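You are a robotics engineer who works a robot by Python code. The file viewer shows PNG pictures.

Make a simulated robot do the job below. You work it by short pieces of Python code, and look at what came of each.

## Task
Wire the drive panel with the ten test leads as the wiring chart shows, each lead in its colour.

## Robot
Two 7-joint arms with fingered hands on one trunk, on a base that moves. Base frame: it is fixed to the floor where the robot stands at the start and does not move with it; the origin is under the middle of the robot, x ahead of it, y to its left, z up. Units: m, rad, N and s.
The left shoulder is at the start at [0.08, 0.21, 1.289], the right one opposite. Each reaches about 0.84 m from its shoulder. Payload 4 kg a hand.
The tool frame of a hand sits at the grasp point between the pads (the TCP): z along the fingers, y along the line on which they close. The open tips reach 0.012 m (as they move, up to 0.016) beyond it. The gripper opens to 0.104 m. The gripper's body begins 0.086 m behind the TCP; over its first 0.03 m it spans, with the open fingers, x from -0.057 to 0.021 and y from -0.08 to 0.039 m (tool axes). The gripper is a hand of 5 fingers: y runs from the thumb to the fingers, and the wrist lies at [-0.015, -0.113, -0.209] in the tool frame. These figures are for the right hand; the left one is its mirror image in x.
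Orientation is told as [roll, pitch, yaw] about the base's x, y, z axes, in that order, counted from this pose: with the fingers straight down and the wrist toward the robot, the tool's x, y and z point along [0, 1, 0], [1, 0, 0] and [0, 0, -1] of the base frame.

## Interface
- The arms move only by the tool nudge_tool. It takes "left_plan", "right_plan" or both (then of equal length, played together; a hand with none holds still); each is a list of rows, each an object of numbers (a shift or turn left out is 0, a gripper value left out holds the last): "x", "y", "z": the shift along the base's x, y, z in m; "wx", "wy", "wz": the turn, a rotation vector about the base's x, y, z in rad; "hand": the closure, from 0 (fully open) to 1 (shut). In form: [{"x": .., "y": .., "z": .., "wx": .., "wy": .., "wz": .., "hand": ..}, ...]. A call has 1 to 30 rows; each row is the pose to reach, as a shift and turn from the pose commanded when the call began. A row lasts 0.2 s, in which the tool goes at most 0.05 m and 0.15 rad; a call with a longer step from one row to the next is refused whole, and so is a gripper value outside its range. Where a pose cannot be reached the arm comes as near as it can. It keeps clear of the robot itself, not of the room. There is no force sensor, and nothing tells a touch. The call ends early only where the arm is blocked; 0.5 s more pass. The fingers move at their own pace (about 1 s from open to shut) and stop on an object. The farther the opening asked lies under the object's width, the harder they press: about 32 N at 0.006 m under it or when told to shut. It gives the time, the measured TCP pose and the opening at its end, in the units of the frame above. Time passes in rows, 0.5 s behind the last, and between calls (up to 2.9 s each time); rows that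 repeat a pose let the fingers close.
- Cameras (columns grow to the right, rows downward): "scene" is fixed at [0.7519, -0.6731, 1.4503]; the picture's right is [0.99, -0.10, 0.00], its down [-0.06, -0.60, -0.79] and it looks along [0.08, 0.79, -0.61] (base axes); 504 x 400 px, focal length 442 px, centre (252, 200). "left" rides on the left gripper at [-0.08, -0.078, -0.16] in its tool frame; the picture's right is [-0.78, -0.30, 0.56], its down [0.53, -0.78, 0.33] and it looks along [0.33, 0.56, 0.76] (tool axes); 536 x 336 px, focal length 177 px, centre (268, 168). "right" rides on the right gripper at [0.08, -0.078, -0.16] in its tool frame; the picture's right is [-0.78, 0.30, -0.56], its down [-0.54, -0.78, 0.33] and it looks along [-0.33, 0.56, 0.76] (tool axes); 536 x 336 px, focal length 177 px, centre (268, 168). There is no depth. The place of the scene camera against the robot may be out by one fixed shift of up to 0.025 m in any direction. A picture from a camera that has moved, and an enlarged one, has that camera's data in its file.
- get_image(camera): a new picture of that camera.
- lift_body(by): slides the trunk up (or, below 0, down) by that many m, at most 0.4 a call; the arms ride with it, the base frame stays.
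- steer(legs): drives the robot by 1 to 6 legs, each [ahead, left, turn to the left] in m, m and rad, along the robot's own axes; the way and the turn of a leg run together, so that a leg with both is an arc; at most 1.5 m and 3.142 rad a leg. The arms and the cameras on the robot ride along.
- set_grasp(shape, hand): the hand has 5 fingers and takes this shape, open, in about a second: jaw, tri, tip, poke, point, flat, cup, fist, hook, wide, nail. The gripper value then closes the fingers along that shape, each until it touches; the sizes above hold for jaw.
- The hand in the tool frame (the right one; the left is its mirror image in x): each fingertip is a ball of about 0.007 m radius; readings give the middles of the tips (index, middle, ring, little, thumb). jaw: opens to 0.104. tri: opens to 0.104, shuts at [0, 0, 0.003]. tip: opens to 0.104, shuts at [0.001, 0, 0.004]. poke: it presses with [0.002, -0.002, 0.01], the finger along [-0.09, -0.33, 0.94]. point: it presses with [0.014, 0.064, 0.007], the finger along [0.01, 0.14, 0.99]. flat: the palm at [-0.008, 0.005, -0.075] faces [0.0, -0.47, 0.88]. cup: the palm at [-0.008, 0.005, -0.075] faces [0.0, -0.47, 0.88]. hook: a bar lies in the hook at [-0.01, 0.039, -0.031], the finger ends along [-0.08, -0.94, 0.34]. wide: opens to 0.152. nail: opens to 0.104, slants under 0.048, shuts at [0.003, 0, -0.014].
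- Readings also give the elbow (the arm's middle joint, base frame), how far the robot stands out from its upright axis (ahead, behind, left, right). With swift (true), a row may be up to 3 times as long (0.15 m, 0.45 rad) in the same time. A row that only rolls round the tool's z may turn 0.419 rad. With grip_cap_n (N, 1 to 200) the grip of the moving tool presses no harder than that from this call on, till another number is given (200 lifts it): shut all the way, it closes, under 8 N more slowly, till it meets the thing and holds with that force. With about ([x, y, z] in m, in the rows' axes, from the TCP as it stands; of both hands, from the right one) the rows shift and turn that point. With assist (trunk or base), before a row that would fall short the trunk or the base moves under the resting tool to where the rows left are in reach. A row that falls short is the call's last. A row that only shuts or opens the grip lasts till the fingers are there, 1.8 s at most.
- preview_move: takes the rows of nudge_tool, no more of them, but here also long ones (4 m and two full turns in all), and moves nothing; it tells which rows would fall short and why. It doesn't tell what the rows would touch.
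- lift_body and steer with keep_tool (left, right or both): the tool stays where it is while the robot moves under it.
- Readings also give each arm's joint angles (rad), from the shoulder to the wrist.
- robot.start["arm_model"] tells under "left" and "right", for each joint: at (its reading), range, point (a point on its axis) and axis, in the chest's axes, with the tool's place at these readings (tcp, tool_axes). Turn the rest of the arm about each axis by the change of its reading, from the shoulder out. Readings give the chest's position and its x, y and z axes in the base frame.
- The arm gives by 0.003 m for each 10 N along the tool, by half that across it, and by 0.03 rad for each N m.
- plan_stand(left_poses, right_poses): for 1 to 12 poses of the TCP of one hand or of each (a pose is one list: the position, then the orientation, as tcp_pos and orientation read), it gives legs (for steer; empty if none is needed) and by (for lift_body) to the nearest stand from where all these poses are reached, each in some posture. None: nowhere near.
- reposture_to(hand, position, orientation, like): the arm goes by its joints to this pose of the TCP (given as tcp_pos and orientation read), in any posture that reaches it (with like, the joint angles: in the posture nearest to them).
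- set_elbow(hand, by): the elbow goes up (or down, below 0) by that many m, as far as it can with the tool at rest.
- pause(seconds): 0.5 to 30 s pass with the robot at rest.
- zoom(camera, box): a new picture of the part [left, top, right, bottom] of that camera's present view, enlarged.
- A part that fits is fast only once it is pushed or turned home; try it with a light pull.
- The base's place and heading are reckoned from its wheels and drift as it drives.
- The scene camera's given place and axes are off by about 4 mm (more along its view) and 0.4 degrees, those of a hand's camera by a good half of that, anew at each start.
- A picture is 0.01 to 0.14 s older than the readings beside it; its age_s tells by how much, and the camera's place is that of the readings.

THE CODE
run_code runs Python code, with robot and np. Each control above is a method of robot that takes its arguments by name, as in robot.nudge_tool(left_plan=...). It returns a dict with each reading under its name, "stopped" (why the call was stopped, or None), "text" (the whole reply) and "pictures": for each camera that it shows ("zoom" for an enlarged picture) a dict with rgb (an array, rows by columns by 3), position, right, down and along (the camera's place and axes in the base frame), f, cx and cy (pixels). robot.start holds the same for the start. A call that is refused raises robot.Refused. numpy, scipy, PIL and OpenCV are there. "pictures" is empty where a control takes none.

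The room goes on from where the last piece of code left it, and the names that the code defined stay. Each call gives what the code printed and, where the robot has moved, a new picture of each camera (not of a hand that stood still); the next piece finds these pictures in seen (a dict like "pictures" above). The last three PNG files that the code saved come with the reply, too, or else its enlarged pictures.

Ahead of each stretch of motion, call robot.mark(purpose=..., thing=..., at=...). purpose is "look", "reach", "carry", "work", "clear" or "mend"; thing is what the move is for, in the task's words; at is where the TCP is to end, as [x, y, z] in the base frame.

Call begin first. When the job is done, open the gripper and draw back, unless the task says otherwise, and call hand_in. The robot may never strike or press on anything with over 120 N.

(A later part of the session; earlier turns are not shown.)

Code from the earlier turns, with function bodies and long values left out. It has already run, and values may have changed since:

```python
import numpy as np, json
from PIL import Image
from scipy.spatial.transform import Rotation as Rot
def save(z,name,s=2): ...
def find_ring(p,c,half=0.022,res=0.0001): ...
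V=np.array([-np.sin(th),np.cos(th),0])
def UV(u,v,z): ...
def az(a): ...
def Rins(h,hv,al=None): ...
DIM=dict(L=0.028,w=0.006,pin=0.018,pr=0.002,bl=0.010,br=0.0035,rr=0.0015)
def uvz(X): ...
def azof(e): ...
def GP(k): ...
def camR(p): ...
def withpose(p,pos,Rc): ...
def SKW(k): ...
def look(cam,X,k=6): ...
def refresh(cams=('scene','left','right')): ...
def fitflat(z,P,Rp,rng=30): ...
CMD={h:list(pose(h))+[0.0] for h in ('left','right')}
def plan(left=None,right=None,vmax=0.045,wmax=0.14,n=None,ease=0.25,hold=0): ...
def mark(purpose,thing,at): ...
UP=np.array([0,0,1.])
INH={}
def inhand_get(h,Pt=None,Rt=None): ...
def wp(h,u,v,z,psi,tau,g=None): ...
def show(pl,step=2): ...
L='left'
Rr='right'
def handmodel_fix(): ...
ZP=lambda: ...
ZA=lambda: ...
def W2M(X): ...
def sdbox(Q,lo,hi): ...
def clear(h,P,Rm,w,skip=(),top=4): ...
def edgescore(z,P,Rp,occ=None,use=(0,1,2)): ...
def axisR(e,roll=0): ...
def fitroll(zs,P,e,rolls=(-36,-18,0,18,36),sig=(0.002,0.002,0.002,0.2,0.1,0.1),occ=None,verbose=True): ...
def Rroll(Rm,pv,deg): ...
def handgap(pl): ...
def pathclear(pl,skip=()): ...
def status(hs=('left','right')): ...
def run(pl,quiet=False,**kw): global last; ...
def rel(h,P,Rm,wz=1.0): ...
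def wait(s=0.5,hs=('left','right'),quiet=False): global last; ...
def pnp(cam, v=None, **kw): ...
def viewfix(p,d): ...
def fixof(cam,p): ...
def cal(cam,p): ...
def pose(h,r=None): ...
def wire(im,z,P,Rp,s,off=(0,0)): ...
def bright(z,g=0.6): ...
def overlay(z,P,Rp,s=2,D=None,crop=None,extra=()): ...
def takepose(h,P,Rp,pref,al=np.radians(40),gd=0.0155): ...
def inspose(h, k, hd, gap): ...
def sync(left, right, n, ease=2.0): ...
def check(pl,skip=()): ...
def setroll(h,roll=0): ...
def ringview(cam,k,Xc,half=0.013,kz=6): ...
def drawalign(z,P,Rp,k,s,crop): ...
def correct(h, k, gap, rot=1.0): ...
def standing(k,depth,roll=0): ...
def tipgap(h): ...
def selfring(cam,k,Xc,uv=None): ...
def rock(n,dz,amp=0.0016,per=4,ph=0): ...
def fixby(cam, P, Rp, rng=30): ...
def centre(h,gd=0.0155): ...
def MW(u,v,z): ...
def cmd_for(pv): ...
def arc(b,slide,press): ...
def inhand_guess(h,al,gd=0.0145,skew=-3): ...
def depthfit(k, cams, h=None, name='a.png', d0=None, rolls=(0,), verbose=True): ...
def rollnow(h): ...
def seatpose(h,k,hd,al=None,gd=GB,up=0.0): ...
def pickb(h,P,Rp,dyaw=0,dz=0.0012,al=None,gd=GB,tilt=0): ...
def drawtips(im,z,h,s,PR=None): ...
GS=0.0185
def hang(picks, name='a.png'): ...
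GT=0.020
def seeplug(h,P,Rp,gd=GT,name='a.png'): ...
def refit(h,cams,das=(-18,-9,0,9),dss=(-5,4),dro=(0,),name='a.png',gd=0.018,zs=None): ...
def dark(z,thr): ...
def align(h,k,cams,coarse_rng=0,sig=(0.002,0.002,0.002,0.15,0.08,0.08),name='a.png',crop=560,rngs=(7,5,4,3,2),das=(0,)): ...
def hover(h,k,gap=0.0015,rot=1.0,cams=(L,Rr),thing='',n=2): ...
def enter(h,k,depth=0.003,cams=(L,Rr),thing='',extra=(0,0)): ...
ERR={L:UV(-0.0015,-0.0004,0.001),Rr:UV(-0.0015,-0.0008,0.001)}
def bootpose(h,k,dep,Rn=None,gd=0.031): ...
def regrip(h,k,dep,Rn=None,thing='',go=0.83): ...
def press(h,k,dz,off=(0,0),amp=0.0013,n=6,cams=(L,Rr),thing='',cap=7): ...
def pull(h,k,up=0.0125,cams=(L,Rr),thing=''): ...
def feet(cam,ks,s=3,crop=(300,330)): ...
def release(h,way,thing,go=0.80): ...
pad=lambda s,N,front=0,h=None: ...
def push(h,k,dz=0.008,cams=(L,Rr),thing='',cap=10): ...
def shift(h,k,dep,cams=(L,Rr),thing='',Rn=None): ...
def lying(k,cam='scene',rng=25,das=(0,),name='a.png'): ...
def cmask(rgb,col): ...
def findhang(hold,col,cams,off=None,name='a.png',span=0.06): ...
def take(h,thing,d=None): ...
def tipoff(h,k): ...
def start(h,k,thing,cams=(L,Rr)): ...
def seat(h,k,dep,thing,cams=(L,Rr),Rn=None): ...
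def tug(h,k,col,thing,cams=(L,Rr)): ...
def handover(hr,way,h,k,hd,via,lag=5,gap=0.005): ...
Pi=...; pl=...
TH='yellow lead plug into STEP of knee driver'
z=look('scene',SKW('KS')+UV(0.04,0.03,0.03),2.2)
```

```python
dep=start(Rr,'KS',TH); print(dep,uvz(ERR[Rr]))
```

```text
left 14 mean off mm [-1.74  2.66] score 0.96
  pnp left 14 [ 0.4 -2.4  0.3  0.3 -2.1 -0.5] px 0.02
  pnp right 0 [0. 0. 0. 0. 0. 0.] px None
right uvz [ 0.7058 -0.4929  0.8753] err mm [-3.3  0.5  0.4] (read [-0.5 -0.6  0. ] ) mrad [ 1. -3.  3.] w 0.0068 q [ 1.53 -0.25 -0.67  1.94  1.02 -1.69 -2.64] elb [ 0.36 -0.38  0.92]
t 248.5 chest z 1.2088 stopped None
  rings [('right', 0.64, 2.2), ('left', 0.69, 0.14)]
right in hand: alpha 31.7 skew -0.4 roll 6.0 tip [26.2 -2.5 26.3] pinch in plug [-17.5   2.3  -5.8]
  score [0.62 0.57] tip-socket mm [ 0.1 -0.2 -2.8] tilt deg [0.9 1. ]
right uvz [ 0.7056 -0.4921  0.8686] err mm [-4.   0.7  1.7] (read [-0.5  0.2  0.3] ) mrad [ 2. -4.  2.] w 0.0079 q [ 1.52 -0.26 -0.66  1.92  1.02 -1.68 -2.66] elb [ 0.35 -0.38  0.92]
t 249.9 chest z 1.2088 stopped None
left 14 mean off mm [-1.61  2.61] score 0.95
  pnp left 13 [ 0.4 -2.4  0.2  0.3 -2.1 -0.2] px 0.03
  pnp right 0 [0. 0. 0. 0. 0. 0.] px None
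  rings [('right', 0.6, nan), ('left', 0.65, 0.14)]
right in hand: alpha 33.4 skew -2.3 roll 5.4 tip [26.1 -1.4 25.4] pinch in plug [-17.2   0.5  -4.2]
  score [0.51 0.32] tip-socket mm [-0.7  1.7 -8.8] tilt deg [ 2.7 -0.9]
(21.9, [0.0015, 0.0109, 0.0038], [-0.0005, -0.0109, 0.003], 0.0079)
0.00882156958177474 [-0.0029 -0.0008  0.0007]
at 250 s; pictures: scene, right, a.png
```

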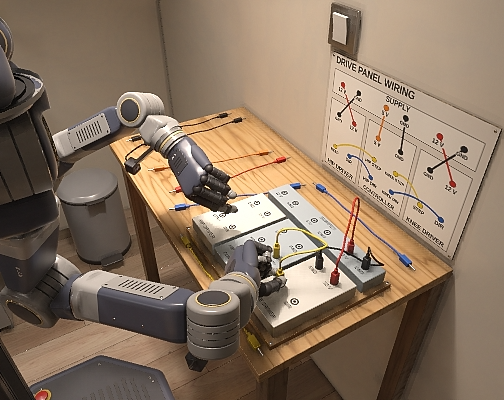

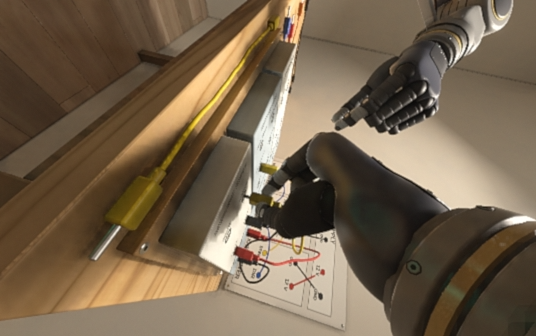

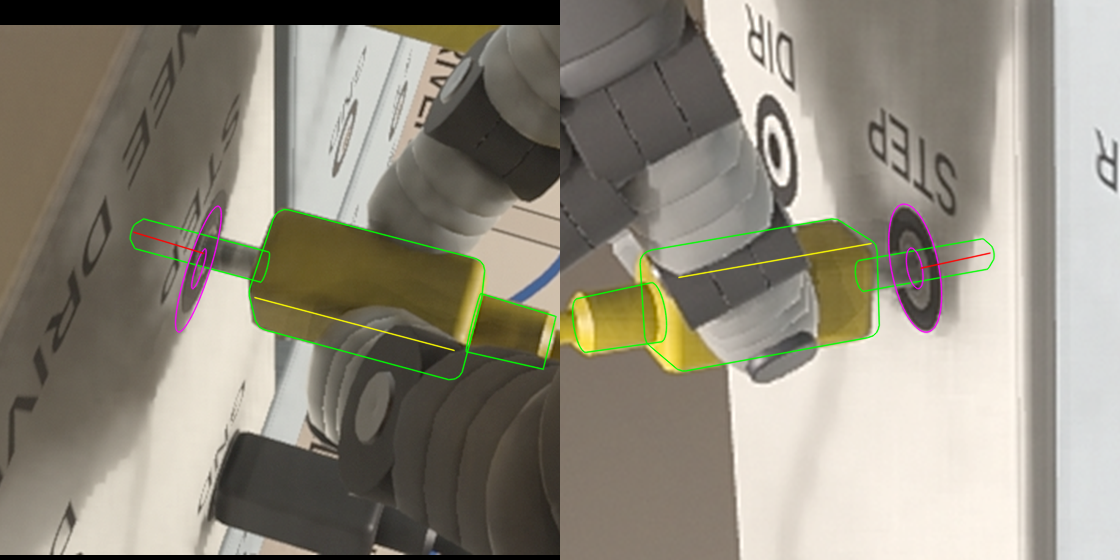

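```python
def ringview(cam,k,Xc,half=0.013,kz=6):
    z=look(cam,Xc,kz); X=SKW(k); Xf,sc,_=find_ring(z,X,half=half); sh=np.nan
    a=(Xf-z['position']); b=(X-z['position']); a/=np.linalg.norm(a); b/=np.linalg.norm(b); s_=np.linalg.norm(np.cross(a,b))*np.linalg.norm(X-z['position'])
    if sc>0.57 and s_<0.0035:
        z=withpose(z,z['position'],Rot.from_rotvec(np.cross(a,b)).as_matrix()@camR(z)); sh=s_
    return z,sc,sh
def seterr(h,k,dep):
    P,Rp=inhand_get(h); dl=(P+Rp[:,0]*(DIM['pin']-dep)-SKW(k))*[1,1,0]; e=(pose(h)[0]-dl-CMD[h][0])*[1,1,0]
    ERR[h]=(e+ERR[h]*[1,1,0])/2+UV(0,0.0012,0.0012); print('  ERR',np.round(1000*uvz(ERR[h]),1))
seterr(Rr,'KS',dep)
dep=seat(Rr,'KS',dep,TH,Rn=Rins(Rr,az(0),np.radians(38)))
```

```text
ERR [-2.9  0.3  1.2]
right uvz [ 0.7127 -0.4917  0.8826] err mm [-2.3  0.9 -0.1] (read [-1.6  0.6  0.5] ) mrad [ 1.  0. -2.] w 0.0035 q [ 1.48 -0.13 -0.77  1.98  0.96 -1.67 -2.4 ] elb [ 0.35 -0.41  0.91]
t 253.0 chest z 1.2088 stopped None
left 14 mean off mm [-1.73  2.61] score 0.96
  pnp left 14 [ 0.4 -2.4  0.3  0.3 -2.  -0.4] px 0.03
right 6 mean off mm [-2.52 -3.28] score 0.9
  pnp right 6 [ 0.3 -1.3  1.5 -0.2  0.1  0.1] px 0.01
(17.0, [0.0013, 0.0067, 0.0043], [0.0007, -0.0102, 0.0025], 0.0035)
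  depth mm 9.0 lateral [-0.2  0.1] tilt [ 0.9 -0.1] face az 1 score 0.63
right in hand: alpha 38.9 skew -0.1 roll 1.4 tip [38.8 -1.4 33.3] pinch in plug [-31.9  -0.5   0.4]
  boot grip: gap 17.0 fore/aft mm 0.6 up mm -1.2
right uvz [ 0.7133 -0.4916  0.8738] err mm [-2.3  1.9  9.4] (read [-2.2  1.8  8.6] ) mrad [ 10. -15.   1.] w 0.0035 q [ 1.47 -0.16 -0.74  1.95  0.96 -1.65 -2.46] elb [ 0.35 -0.41  0.91]
t 254.5 chest z 1.2097 stopped None
left 14 mean off mm [0.71 1.09] score 0.96
  pnp left 14 [ 0.6 -1.2 -0.6 -1.6 -0.1  0.8] px 0.02
right 3 mean off mm [0.47 1.43] score 0.92
  pnp right 3 [-0.2 -0.9 -0.2  0.2  0.2 -0.3] px 0.01
  depth mm 15.9 lateral [0.1 0.1] tilt [-0.1 -1.1] face az 1 score 0.68
right in hand: alpha 36.9 skew -1.3 roll 1.2 tip [36.7 -2.3 30.2] pinch in plug [-29.7   0.   -0. ]
(17.7, [0.0017, 0.0074, 0.0038], [-0.0017, -0.0098, 0.0013], 0.0035)
at 255 s; pictures: scene, right, a.png
```

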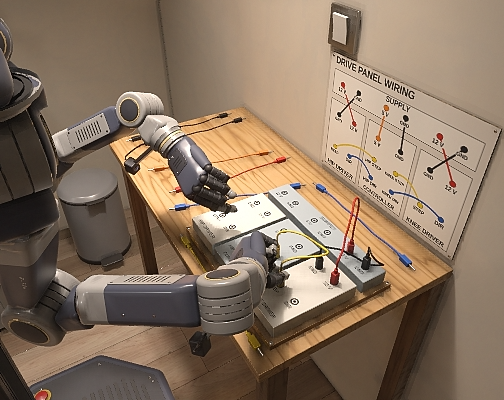

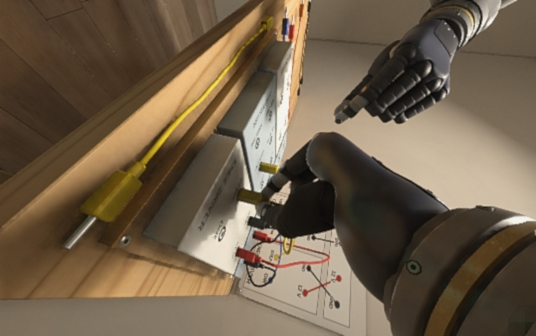

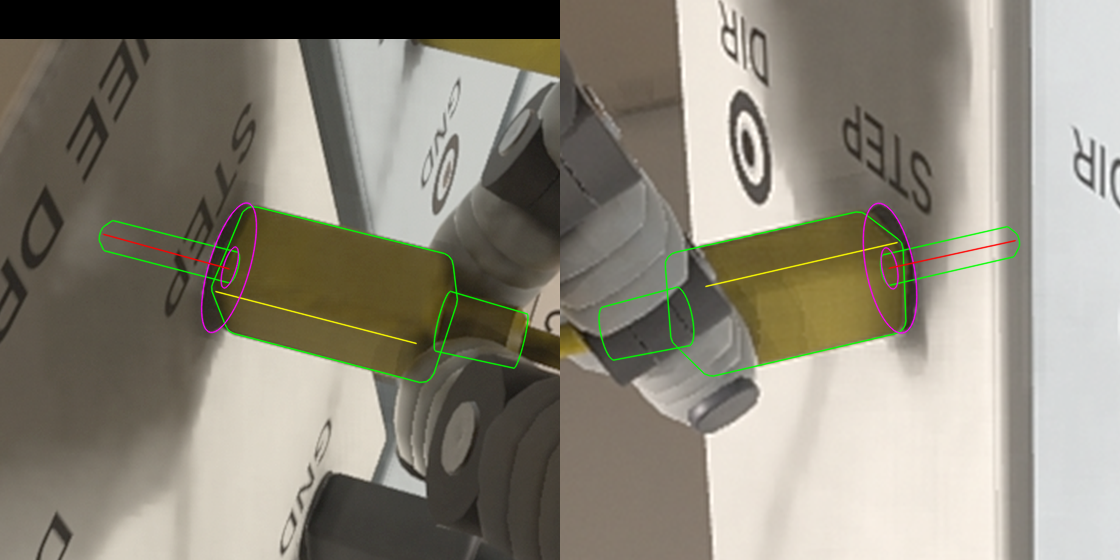

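```python
dep=tug(Rr,'KS','yellow','yellow plug in STEP of knee driver')
PB,RB=lying('b2l',name='b.png',das=(-8,0,8))
Image.fromarray(np.vstack([feet(L,['KS','CKS','K12','KG']),feet(Rr,['KS','CKS','K12','KG'])])).save('c.png')
```

```text
right uvz [ 0.7128 -0.4921  0.8769] err mm [-2.8  1.4  0.8] (read [ 0.  -0.5 -0.1] ) mrad [ 2. -1.  1.] w 0.0032 q [ 1.47 -0.14 -0.75  1.96  0.96 -1.66 -2.42] elb [ 0.35 -0.42  0.91]
t 255.4 chest z 1.2091 stopped None
left 14 mean off mm [0.46 1.48] score 0.96
  pnp left 14 [-0.7 -1.6  0.1  1.2  0.6 -0.1] px 0.02
right 5 mean off mm [-0.52  2.4 ] score 0.92
  pnp right 5 [ 1.4 -0.8 -0.5  0.1  0.9 -2.2] px 0.02
  depth mm 15.9 lateral [-0.1 -0.1] tilt [0.  0.1] face az 2 score 0.89
right in hand: alpha 38.0 skew -0.0 roll 1.6 tip [39.  -1.2 31.8] pinch in plug [-31.4   0.1   1.2]
(17.3, [0.0024, 0.0075, 0.0037], [-0.001, -0.0095, 0.0032], 0.0032)
b2l [ 0.9865 -0.2435  0.8057] az 96.4 moved mm [-0.1 12.9] score 0.82
at 255 s; pictures: scene, a.png, b.png, c.png
```

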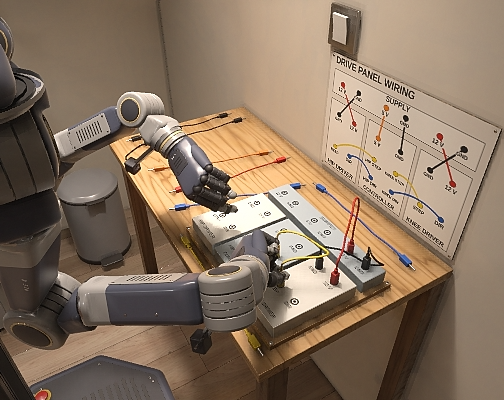

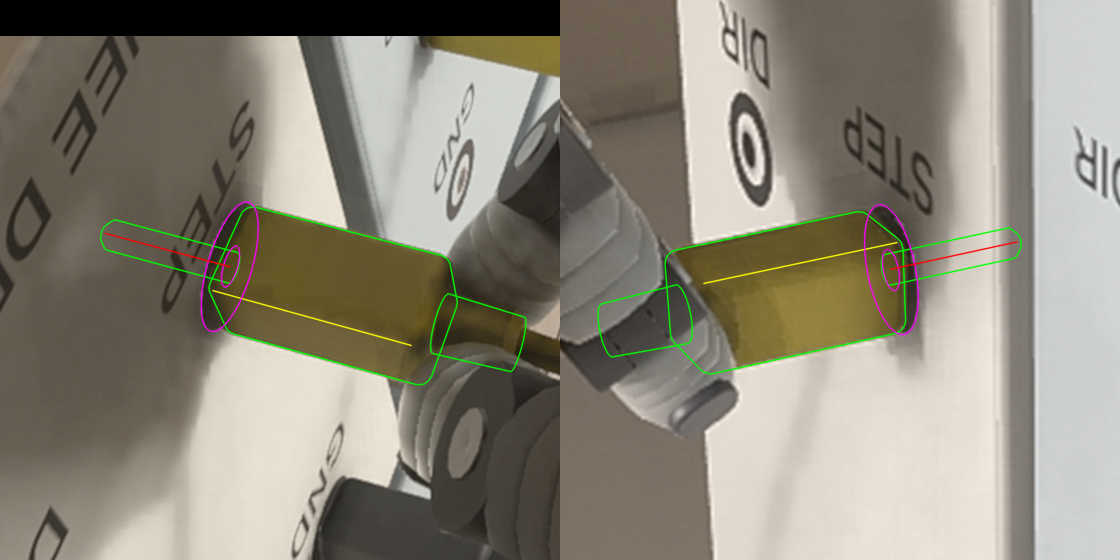

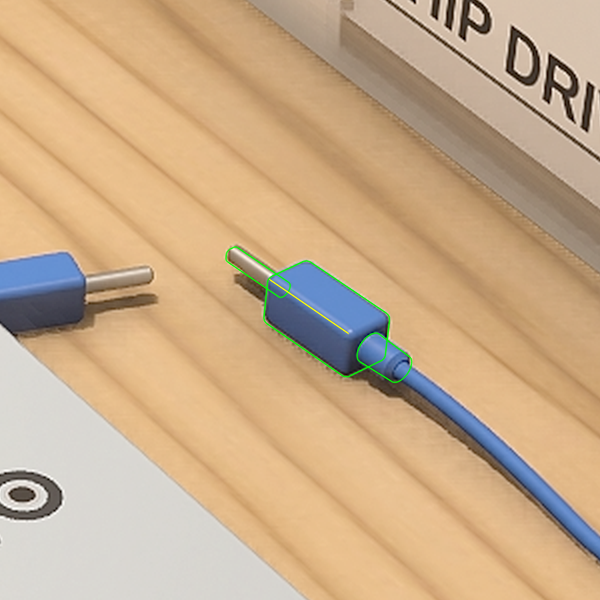

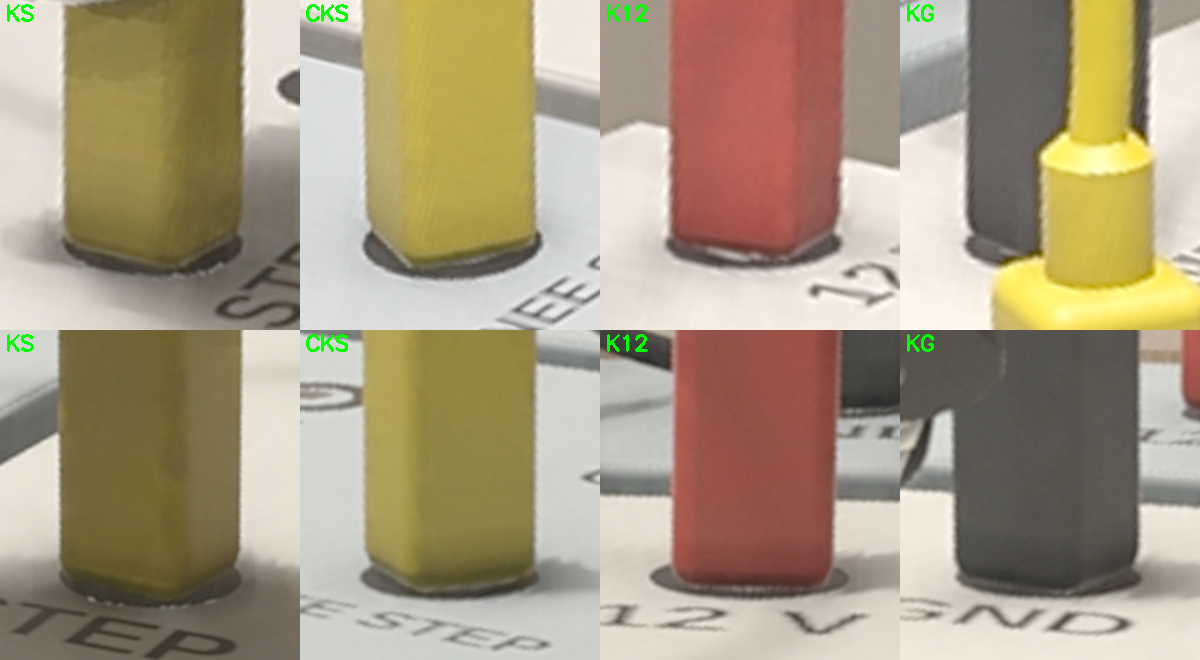

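```python
Pg,Rg=pickb(Rr,PB,RB,-3,tilt=2,gd=GS); Pg[2]=0.8095; print(clear(Rr,Pg,Rg,0.024))
seqR=release(Rr,[wp(Rr,0.685,-0.49,0.94,86,50,0.78)],''); keep=list(CMD[Rr]); CMD[Rr]=list(seqR[-1])
right=[wp(Rr,0.73,-0.44,1.01,68,32,0.78),wp(Rr,0.86,-0.33,0.99,30,-5,0.78),(Pg+UV(-0.006,0,0.07),Rg,0.77),(Pg+UV(0,0,0.035),Rg,0.77)]
plR=plan(right=right)[Rr]; plL=plan(left=[wp(L,0.695,-0.26,0.95,-108,53,0.72),wp(L,0.70,-0.13,0.95,-100,53,0.70)],n=9)[L]
pl={Rr:plR,L:pad(plL,len(plR),0,L)}; hg=handgap(pl); print('gap',hg,len(plR)); pathclear(pl); show(pl,0); CMD[Rr]=keep
if hg>0.03:
    mark('clear','yellow lead',seqR[-1][0]); run({Rr:seqR},quiet=True)
    mark('reach','blue lead',Pg); run(pl); pnp(Rr)
    z=look(Rr,PB,5); P2,Rp2,e,sc=fitflat(z,PB,RB,25); print(uvz(P2),azof(Rp2[:,0]),e,sc)
    Image.fromarray(overlay(z,P2,Rp2,s=1.5)).save('a.png')
```

```text
[(9.3, 'table', 'little mid'), (9.3, 'table', 'little prox'), (10.0, 'table', 'index mid'), (10.2, 'table', 'ring mid')]
gap 0.074 20
right tightest ((14.1, 'wall', 'index mid'), 19)
left tightest ((84.3, 'blocks', 'thumb tip'), 0)
right min margin 0.26 max err 0.0 max dq 0.37
left min margin 0.35 max err 0.0 max dq 0.12
right uvz [ 0.9877 -0.2665  0.8453] err mm [-1.1 -2.   0.8] (read [-0.7 -0.4  1.2] ) mrad [ 0. -4.  1.] w 0.024 q [ 0.04  0.9  -0.44  0.66  0.89 -0.8   0.16] elb [ 0.6  -0.48  1.01]
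left uvz [ 0.6987 -0.13    0.9509] err mm [-1.3  0.   0.9] (read [-0.5 -1.   0.7] ) mrad [ 4. -5. -2.] w 0.0286 q [ 0.88 -0.1  -0.56  2.22  0.94 -1.61 -2.1 ] elb [ 0.33 -0.08  0.92]
t 262.4 chest z 1.2094 stopped None
  pnp right 0 [0. 0. 0. 0. 0. 0.] px None
[ 0.9854 -0.2437  0.8057] 95.10155397642602 0.341932386247094 6.206356565130988
at 262 s; pictures: scene, right, left, a.png
```

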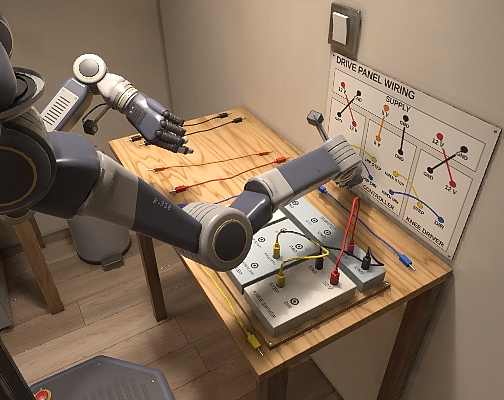

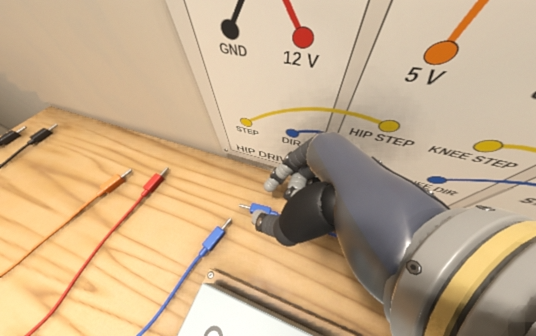

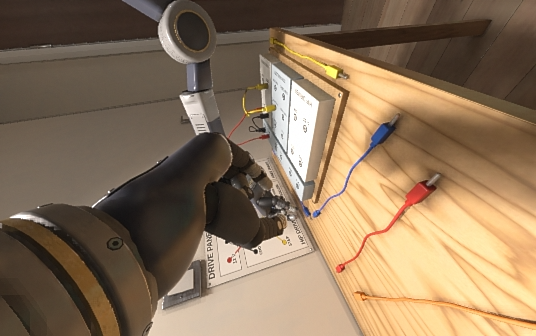

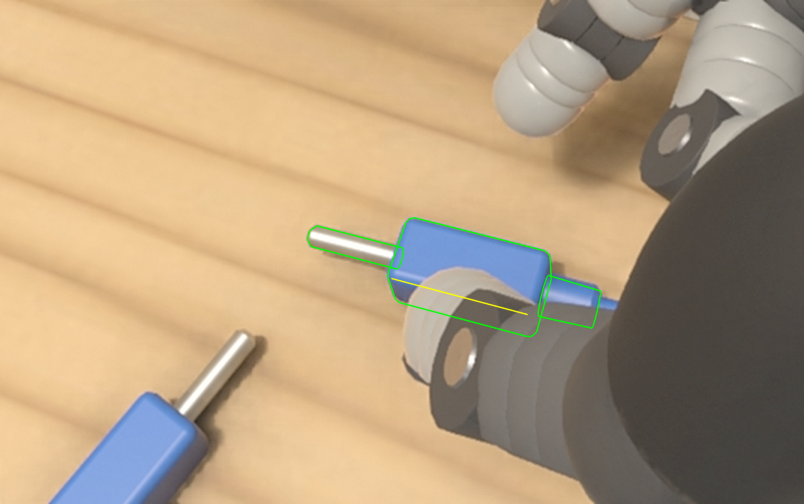

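```python
def pick(h,P2,Rp2,dyaw,tilt,thing,off=(0,0),z=0.8093,al=None):
    Pg,Rg=pickb(h,P2,Rp2,dyaw,tilt=tilt,gd=GS,al=al); d=(CMD[h][0]-pose(h)[0])*[1,1,0]; Pc=Pg+d*0.7+UV(off[0],off[1],0); Pc[2]=z; g=CMD[h][2]
    seq=plan(**{h:[(Pc+UP*0.012,Rg,g),(Pc,Rg,g)]},vmax=0.015)[h]; mark('reach',thing,Pc)
    run({h:seq+[(Pc,Rg,1.0)]*4},grip_cap_n=7); print(tipgap(h))
    inhand_guess(h,37 if al is None else np.degrees(al),0.017,0); INH[h]=(INH[h][0]+[-0.001*(1 if h=='right' else -1),0,0.0015],INH[h][1]); refit(h,[h],das=(0,),dss=(-6,0,6))
pick(Rr,P2,RB,-3,2,'blue lead')
P0=CMD[Rr][0].copy(); R0_=CMD[Rr][1]
right=[(P0+UV(-0.002,0,0.035),R0_),wp(Rr,0.98,-0.30,0.92,3,-10),wp(Rr,0.97,-0.35,1.0,8,25),wp(Rr,0.935,-0.36,1.07,28,48),wp(Rr,0.85,-0.345,1.115,65,53),wp(Rr,0.765,-0.335,1.115,90,53)]
pl=plan(right=right); check(pl)
```

```text
right uvz [ 0.9881 -0.2671  0.812 ] err mm [-0.3 -3.8  2.7] (read [-0.2 -2.4  3. ] ) mrad [ 3. -6. -1.] w 0.0083 q [ 0.    0.89 -0.4   0.54  0.95 -0.72  0.04] elb [ 0.59 -0.48  1.01]
t 265.1 chest z 1.2094 stopped None
(22.1, [0.0005, 0.011, 0.0045], [-0.0007, -0.011, 0.003], 0.0083)
  scores [0.72, 0.64, 0.45]
right in hand: alpha 39.5 skew -2.0 roll 6.2 tip [27.4 -2.6 27.2] pinch in plug [-19.9   1.4  -0.4]
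right min margin 0.38 max err 0.0 max dq 0.16
hand gap 0.137
right tightest ((11.3, 'table', 'little mid'), 0)
tcp dist [0.347 0.331 0.326 0.331 0.343 0.352 0.354 0.35  0.338 0.319 0.294 0.275
 0.271]
right max step 0.027 0.134
['every row is in reach']
at 265 s; pictures: scene, right, a.png
```

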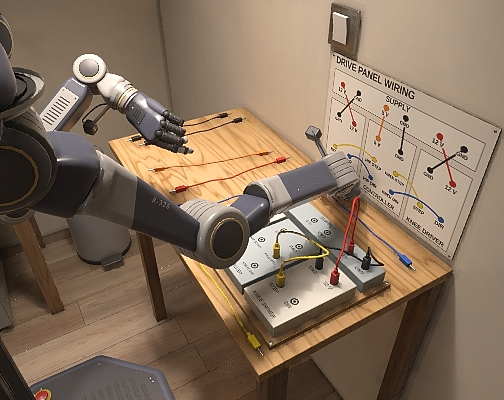

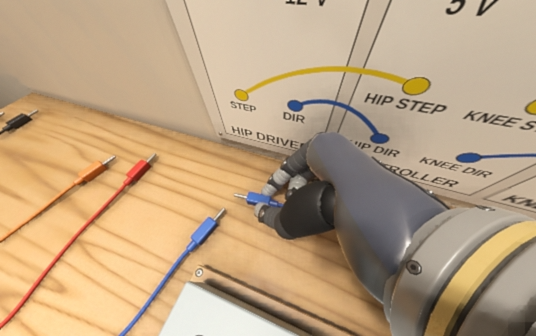

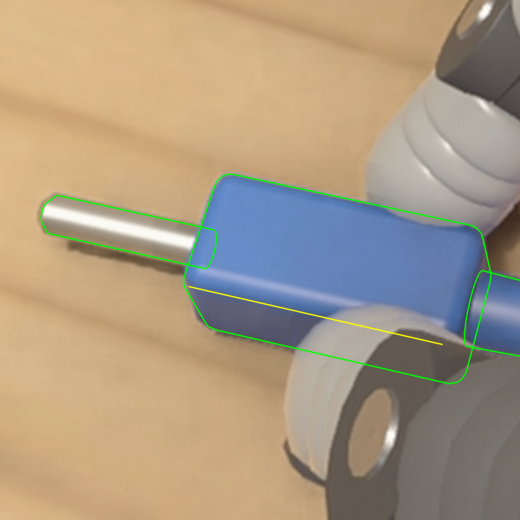

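```python
mark('carry','blue lead',right[-1][0])
run(pl,grip_cap_n=8); print(tipgap(Rr))
z=look('scene',UV(0.82,-0.35,1.0),2.2); save(z,'b.png',1.5)
```

```text
right uvz [ 0.7639 -0.3357  1.116 ] err mm [-1.1 -0.7  1. ] (read [ 0.  -1.5  2.5] ) mrad [ 3. -2. -2.] w 0.0082 q [ 0.79  1.05 -1.    2.2   1.01 -1.3  -0.82] elb [ 0.54 -0.66  1.05]
t 270.6 chest z 1.207 stopped None
(23.7, [0.0002, 0.0112, 0.0037], [0.0013, -0.0125, 0.0027], 0.0082)
at 273 s; pictures: scene, right, b.png
```

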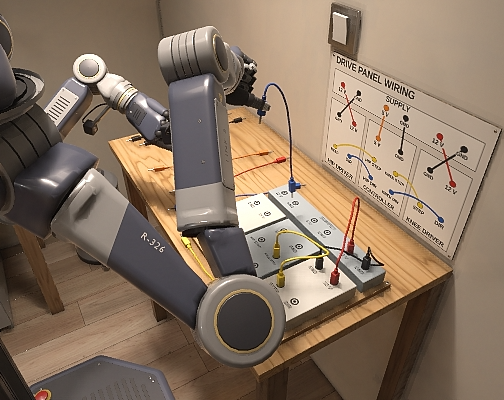

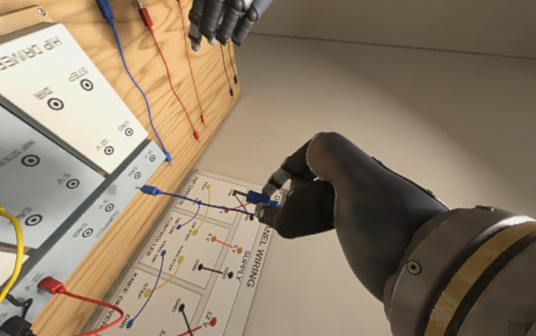

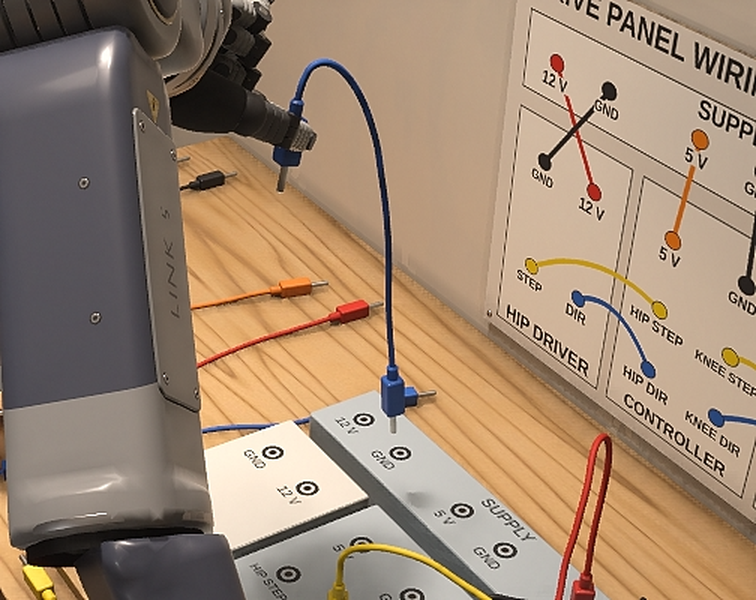

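```python
refresh(); pnp(Rr)
PH,RH=findhang(Rr,'blue',['scene',Rr])
def plantake(h,PH,RH,pref,side=0.012):
    Pt,Rt,hv=takepose(h,PH,RH,pref,al=np.radians(38),gd=GT); Pt=Pt-UP*0.0045+UV(0.002,0,0)-hv*0.002; print('take at',uvz(Pt),'heading',round(azof(hv)))
    pl=plan(**{h:[(Pt-hv*0.055+UP*0.008+V*side,Rt,0.70),(Pt-hv*0.025,Rt,0.70),(Pt,Rt,0.70)]},vmax=0.04); check(pl); return pl,Pt
pl,Pt=plantake(L,PH,RH,-10)
```

```text
right 11 mean off mm [-0.9   0.68] score 0.97
  pnp right 11 [-0.3 -0.9  1.1 -1.4 -1.8  0. ] px 0.03
  blob [ 0.834  -0.3369  0.9172] 0.95
  rolls [(-4, np.float64(0.74)), (-4, np.float64(0.73)), (-2, np.float64(0.71)), (-35, np.float64(0.66)), (-35, np.float64(0.66))]
hanging plug [ 0.8333 -0.3386  0.9048] dir [ 0.0338 -0.0324 -0.9989] face az 4 miss mm [0.1 0.1]
take at [ 0.8308 -0.3381  0.9228] heading 4
left min margin 0.32 max err 0.0 max dq 0.26
hand gap 0.065
left tightest ((68.2, 'blocks', 'thumb tip'), 7)
tcp dist [0.264 0.216 0.185 0.191 0.203]
left max step 0.039 0.051
['every row is in reach']
at 274 s; pictures: scene, a.png
```

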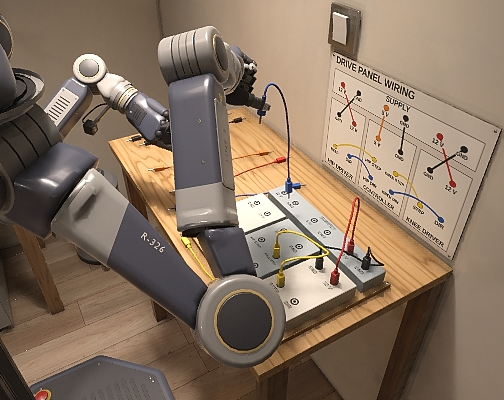

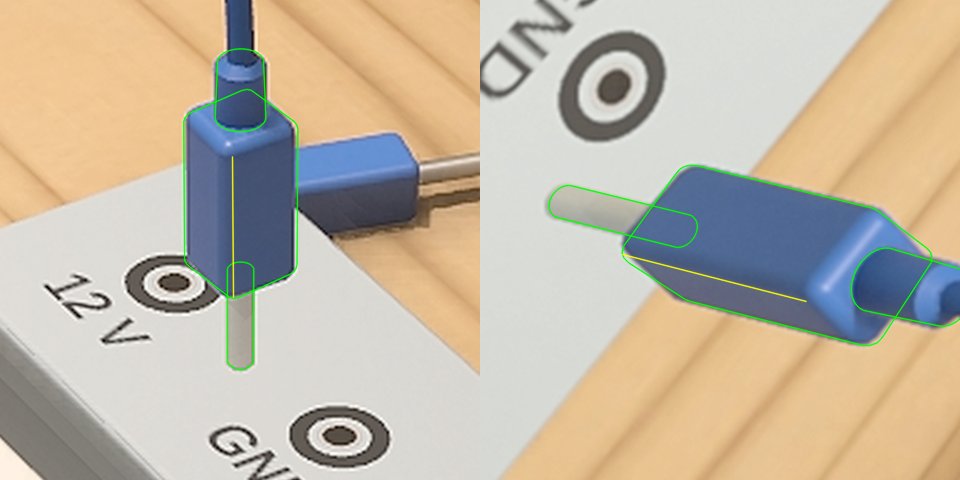

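```python
mark('reach','blue lead, second plug',Pt)
run(pl); pnp(L)
PH,RH=seeplug(L,PH,RH)
z=look('scene',PH,6); Image.fromarray(overlay(z,PH,RH,s=2,crop=500)).save('b.png')
```

```text
left uvz [ 0.8291 -0.3377  0.9248] err mm [-1.7  0.4  2. ] (read [ 1.1 -1.9  1.3] ) mrad [-3.  2. -4.] w 0.0287 q [ 0.22  0.52 -1.06  1.66  0.18 -0.83 -0.81] elb [0.5  0.   0.94]
t 276.9 chest z 1.2089 stopped None
left 11 mean off mm [-1.24  2.75] score 0.95
  pnp left 11 [ 1.3 -2.8 -0.1  0.  -2.   0.7] px 0.03
left in hand: alpha 35.0 skew -1.9 roll -10.7 tip [-29.6  -1.6  24.2] pinch in plug [-19.8   0.4   0.1]
  rms 0.54 at [ 0.8315 -0.3403  0.9027] centre [ 0.6 -0.7  0.6]
at 277 s; pictures: scene, left, a.png, b.png
```

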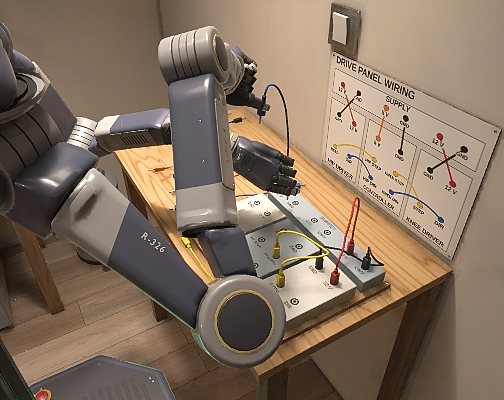

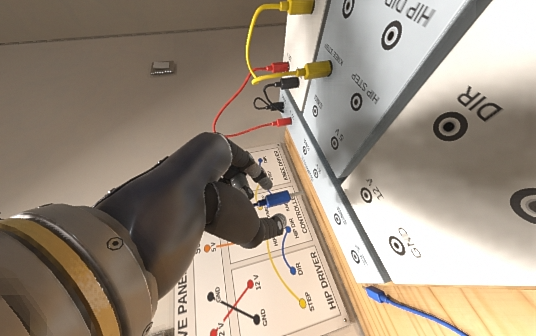

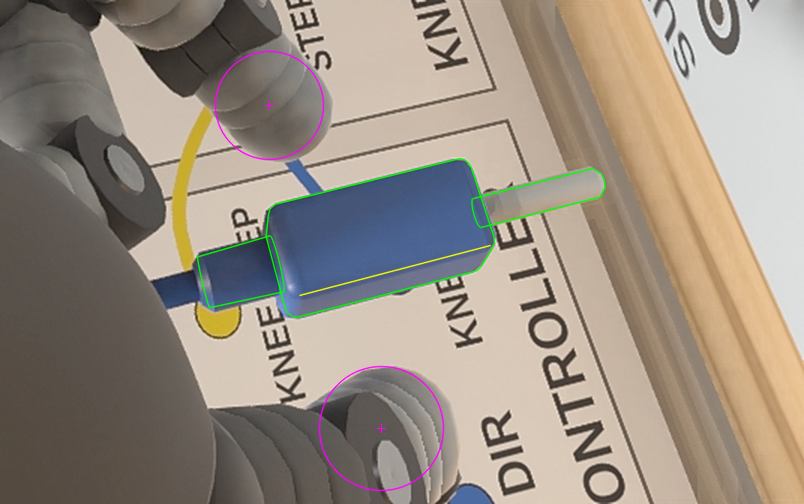

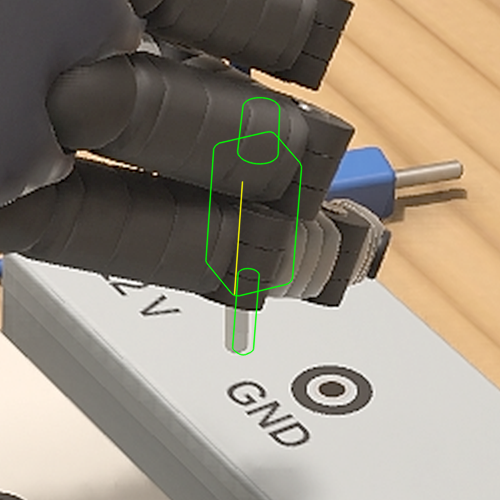

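```python
take(L,'blue lead, second plug',UV(-0.0012,-0.0003,0.0))
ERR[L]=UV(-0.002,0.0003,0.0015); ERR[Rr]=UV(-0.0026,0.0,0.0007)
Pi,Ri=inspose(L,'CKD',-20,0.005); Pi=Pi-ERR[L]
left=[(UV(0.755,-0.35,0.925),Ri),(Pi+UV(0.0,0.028,0.018),Ri),(Pi,Ri)]
right=[wp(Rr,0.735,-0.43,1.075,90,53),wp(Rr,0.70,-0.535,0.985,90,53),wp(Rr,0.69,-0.56,0.935,88,53)]
pl=sync(left,right,13); check(pl)
```

```text
left uvz [ 0.8282 -0.3389  0.9246] err mm [-1.4 -0.5  1.8] (read [ 0.3 -0.6  1.4] ) mrad [-2.  1. -3.] w 0.0102 q [ 0.22  0.52 -1.06  1.67  0.18 -0.83 -0.82] elb [0.5  0.   0.94]
t 279.0 chest z 1.2089 stopped None
(23.5, [-0.0014, 0.0095, 0.0037], [-0.0004, -0.014, 0.0036], 0.0102)
left in hand: alpha 35.8 skew -2.0 roll -8.6 tip [-30.4  -3.3  23.4] pinch in plug [-19.1  -0.3  -1.2]
  rms 0.66 pin dir [-0.0082 -0.0029 -1.    ] tip [ 0.8289 -0.337   0.8862]
left min margin 0.7 max err 0.0 max dq 0.15
right min margin 0.18 max err 0.0 max dq 0.19
hand gap 0.057
left tightest ((28.7, 'CKS', 'thumb tip'), 12)
right tightest ((68.2, 'KS', 'index tip'), 12)
tcp dist [0.201 0.186 0.173 0.167 0.161 0.148 0.138]
left max step 0.02 0.092
right max step 0.032 0.016
['every row is in reach']
at 279 s; pictures: scene, left, a.png
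```

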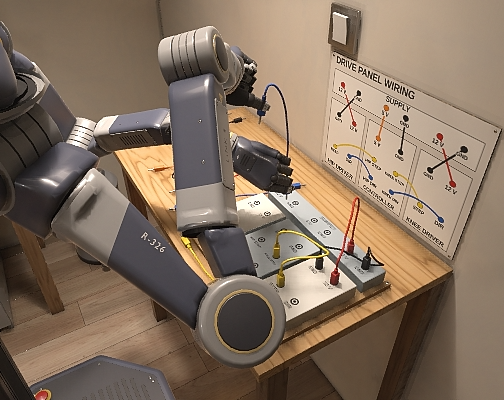

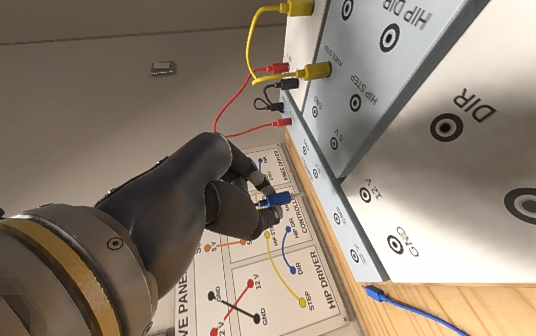

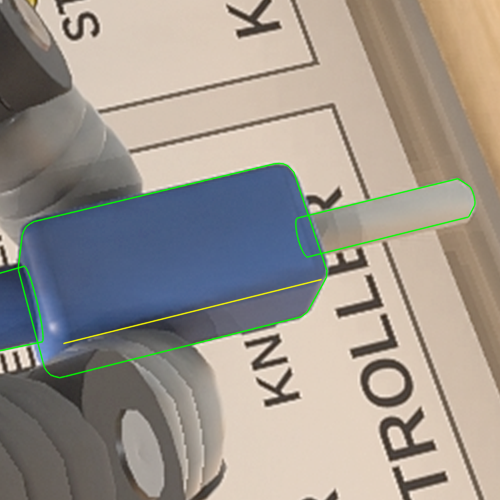

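```python
right=[wp(Rr,0.74,-0.43,1.075,88,53),wp(Rr,0.71,-0.54,0.985,86,53),wp(Rr,0.70,-0.56,0.935,85,53)]
pl=sync(left,right,13); print(handgap(pl)); show(pl,0)
TH='blue lead plug into KNEE DIR of controller'
mark('carry',TH,Pi)
run(pl,grip_cap_n=7)
pnp(L); pnp(Rr); print(tipgap(L),tipgap(Rr))
zs=align(L,'CKD',[L,Rr],coarse_rng=25,das=(-7,0,7))
z=look('scene',SKW('CKS')+UP*0.04,2.2); save(z,'b.png',1.5)
```

```text
0.055
left min margin 0.7 max err 0.0 max dq 0.15
right min margin 0.24 max err 0.0 max dq 0.19
left uvz [ 0.697  -0.4321  0.8855] err mm [-1.7 -0.1  1.6] (read [-1.2  0.2  0.7] ) mrad [-3.  4. -1.] w 0.0102 q [ 0.25  0.37 -1.31  1.72  0.35 -0.7  -1.11] elb [ 0.47 -0.    0.93]
right uvz [ 0.6976 -0.563   0.9348] err mm [-2.4 -3.  -0.2] (read [-1.7 -2.7  2. ] ) mrad [-1.  1.  3.] w 0.0074 q [ 1.6   0.1  -0.76  2.02  1.16 -1.74 -2.22] elb [ 0.36 -0.48  0.91]
t 283.3 chest z 1.2084 stopped None
left 6 mean off mm [3.42 1.7 ] score 0.92
  pnp left 5 [-1.5 -2.  -0.6  0.2 -0.1 -0.2] px 0.02
right 7 mean off mm [-1.87 -3.21] score 0.91
  pnp right 7 [ 0.3 -0.5  1.7 -1.4 -0.1 -0. ] px 0.02
(23.5, [-0.0014, 0.0095, 0.0037], [-0.0004, -0.014, 0.0036], 0.0102) (22.8, [0.0015, 0.0113, 0.0045], [0.0001, -0.0114, 0.0033], 0.0074)
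  rings [('left', 0.78, 0.0), ('right', 0.73, 0.05)]
left in hand: alpha 35.7 skew -1.7 roll -9.1 tip [-30.7  -3.4  22.6] pinch in plug [-19.   -0.2  -2. ]
  score [0.68 0.71] tip-socket mm [-2.7 -1.3  4.6] tilt deg [-0.4 -0.3]
at 283 s; pictures: scene, right, left, a.png, b.png
```

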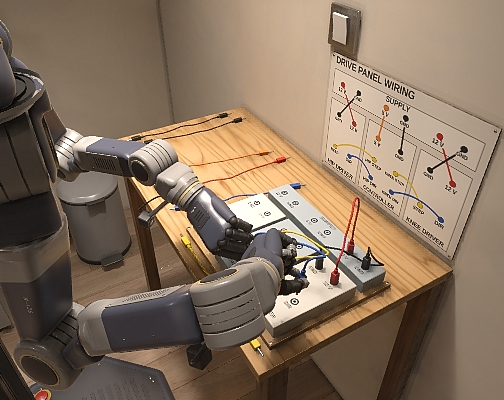

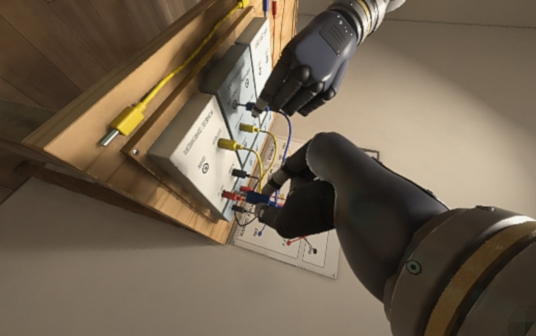

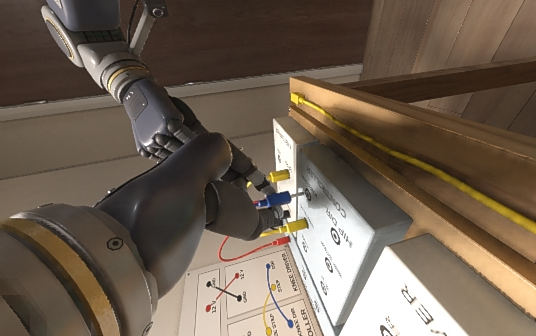

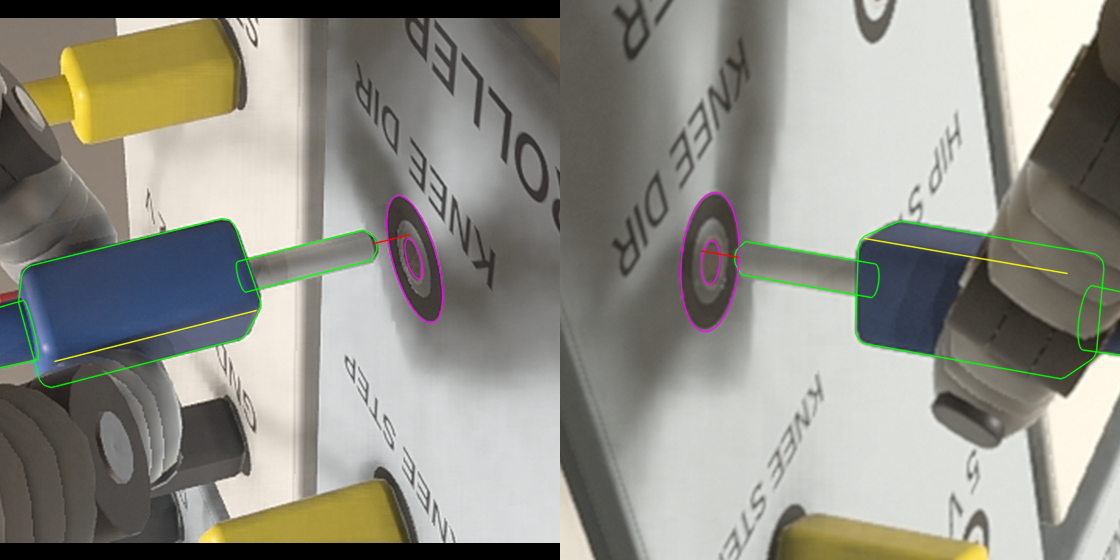

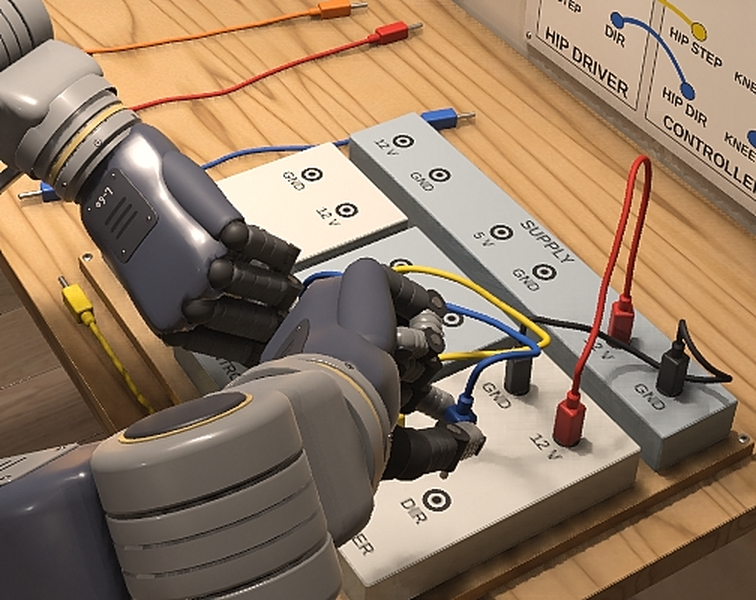

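```python
def goin(h,k,thing,cams=(L,Rr)):
    hover(h,k,cams=cams,thing=thing); t=tipoff(h,k); e=inhand_get(h)[1][:,0]
    if np.hypot(t[0],t[1])<1.7 and 0.3<t[2]<3.5 and np.hypot(e[0],e[1])<0.045: return start(h,k,thing,cams=cams)
    print('NOT YET OVER THE HOLE'); return None
dep=goin(L,'CKD',TH); print(dep)
```

```text
left 5 mean off mm [1.34 2.54] score 0.94
  pnp left 5 [-0.5 -2.6 -0.2 -0.2  0.4 -0.4] px 0.03
right 7 mean off mm [-1.84 -3.2 ] score 0.91
  pnp right 7 [ 0.4 -0.4  1.7 -1.5 -0.1  0. ] px 0.02
left uvz [ 0.6986 -0.4321  0.882 ] err mm [-2.5 -1.3  1.2] (read [-0.2  0.1  0.5] ) mrad [-1.  1.  0.] w 0.0102 q [ 0.26  0.37 -1.31  1.71  0.35 -0.68 -1.12] elb [ 0.47 -0.    0.93]
t 283.9 chest z 1.2084 stopped None
  rings [('left', 0.7, 0.09), ('right', 0.66, 0.05)]
left in hand: alpha 35.9 skew -2.0 roll -9.0 tip [-30.6  -3.5  22.7] pinch in plug [-18.9  -0.3  -1.9]
  score [0.62 0.62] tip-socket mm [1.7 0.2 1.8] tilt deg [0.5 0.2]
NOT YET OVER THE HOLE
None
at 284 s; pictures: scene, left, a.png
```

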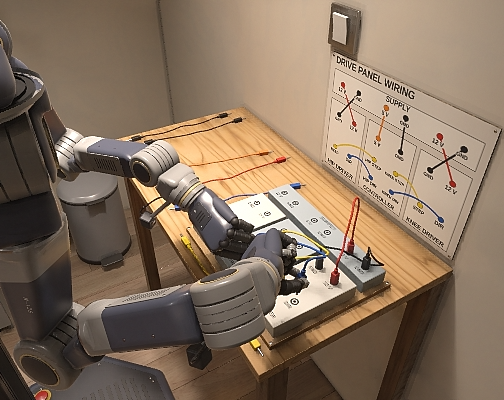

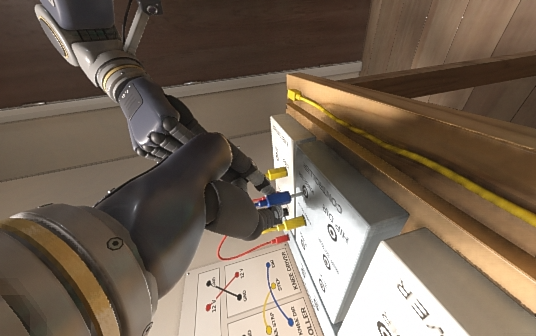

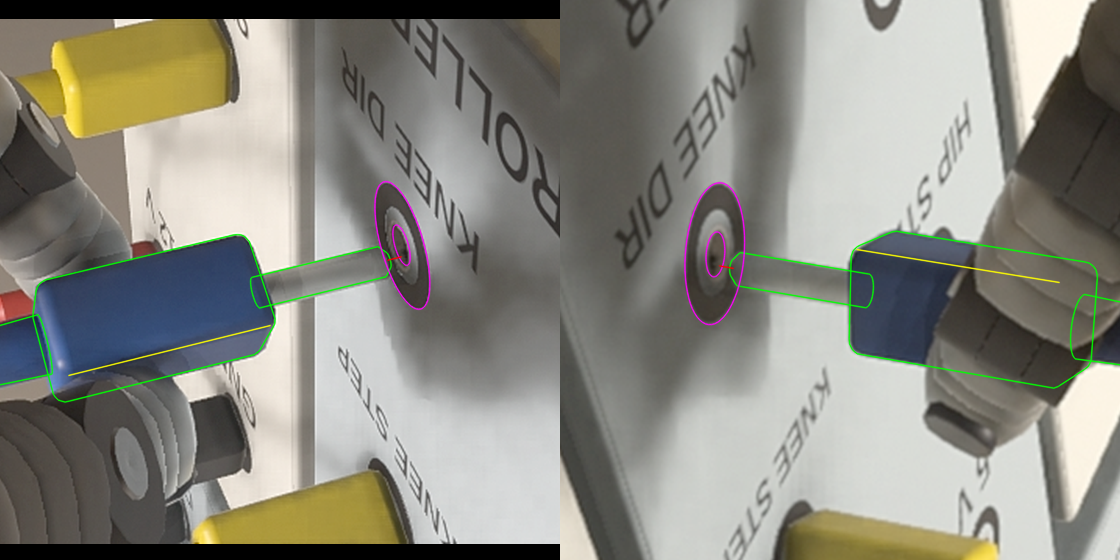

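```python
dep=start(L,'CKD',TH); print(dep)
```

```text
left 3 mean off mm [-0.23  0.33] score 0.95
  pnp left 3 [-0.5 -0.4  0.3 -0.1  0.3  1.1] px 0.02
right 7 mean off mm [-1.93 -3.3 ] score 0.91
  pnp right 7 [ 0.3 -0.5  1.8 -1.6 -0.1 -0.2] px 0.02
left uvz [ 0.6974 -0.4326  0.8768] err mm [-2.  -1.6  1.3] (read [-0.1 -0.8  0.2] ) mrad [-2. -1.  0.] w 0.0102 q [ 0.27  0.36 -1.32  1.7   0.35 -0.67 -1.13] elb [ 0.46 -0.    0.93]
t 284.8 chest z 1.2084 stopped None
  rings [('left', 0.67, 0.09), ('right', 0.66, 0.05)]
left in hand: alpha 35.3 skew -2.7 roll -9.7 tip [-30.7  -4.   21.9] pinch in plug [-18.6  -0.3  -2.3]
  score [0.57 0.51] tip-socket mm [-0.1  0.3 -3. ] tilt deg [0.2 1. ]
left uvz [ 0.6989 -0.4299  0.87  ] err mm [-0.6  0.6  2.5] (read [ 0.3 -0.8  1.6] ) mrad [-3. -3.  1.] w 0.0102 q [ 0.28  0.35 -1.33  1.68  0.35 -0.65 -1.15] elb [ 0.46 -0.    0.93]
t 285.8 chest z 1.2084 stopped None
left 2 mean off mm [-0.55  2.55] score 0.94
  pnp left 2 [-0.1 -2.5  0.2 -0.1  0.2  0.2] px 0.01
right 5 mean off mm [-2.36 -3.08] score 0.91
  pnp right 5 [ 0.4 -0.4  1.7 -1.6 -0.2 -0.2] px 0.02
  rings [('left', 0.67, 0.04), ('right', 0.62, 0.1)]
left in hand: alpha 34.8 skew -4.1 roll -5.4 tip [-30.5  -3.5  21.3] pinch in plug [-18.8  -0.1  -2.2]
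  score [0.49 0.39] tip-socket mm [-0.1  0.4 -9.1] tilt deg [0.3 2.3]
(20.9, [-0.0014, 0.0095, 0.0037], [0.0004, -0.0113, 0.0026], 0.0102)
0.009081197873826316
at 286 s; pictures: scene, left, a.png
```

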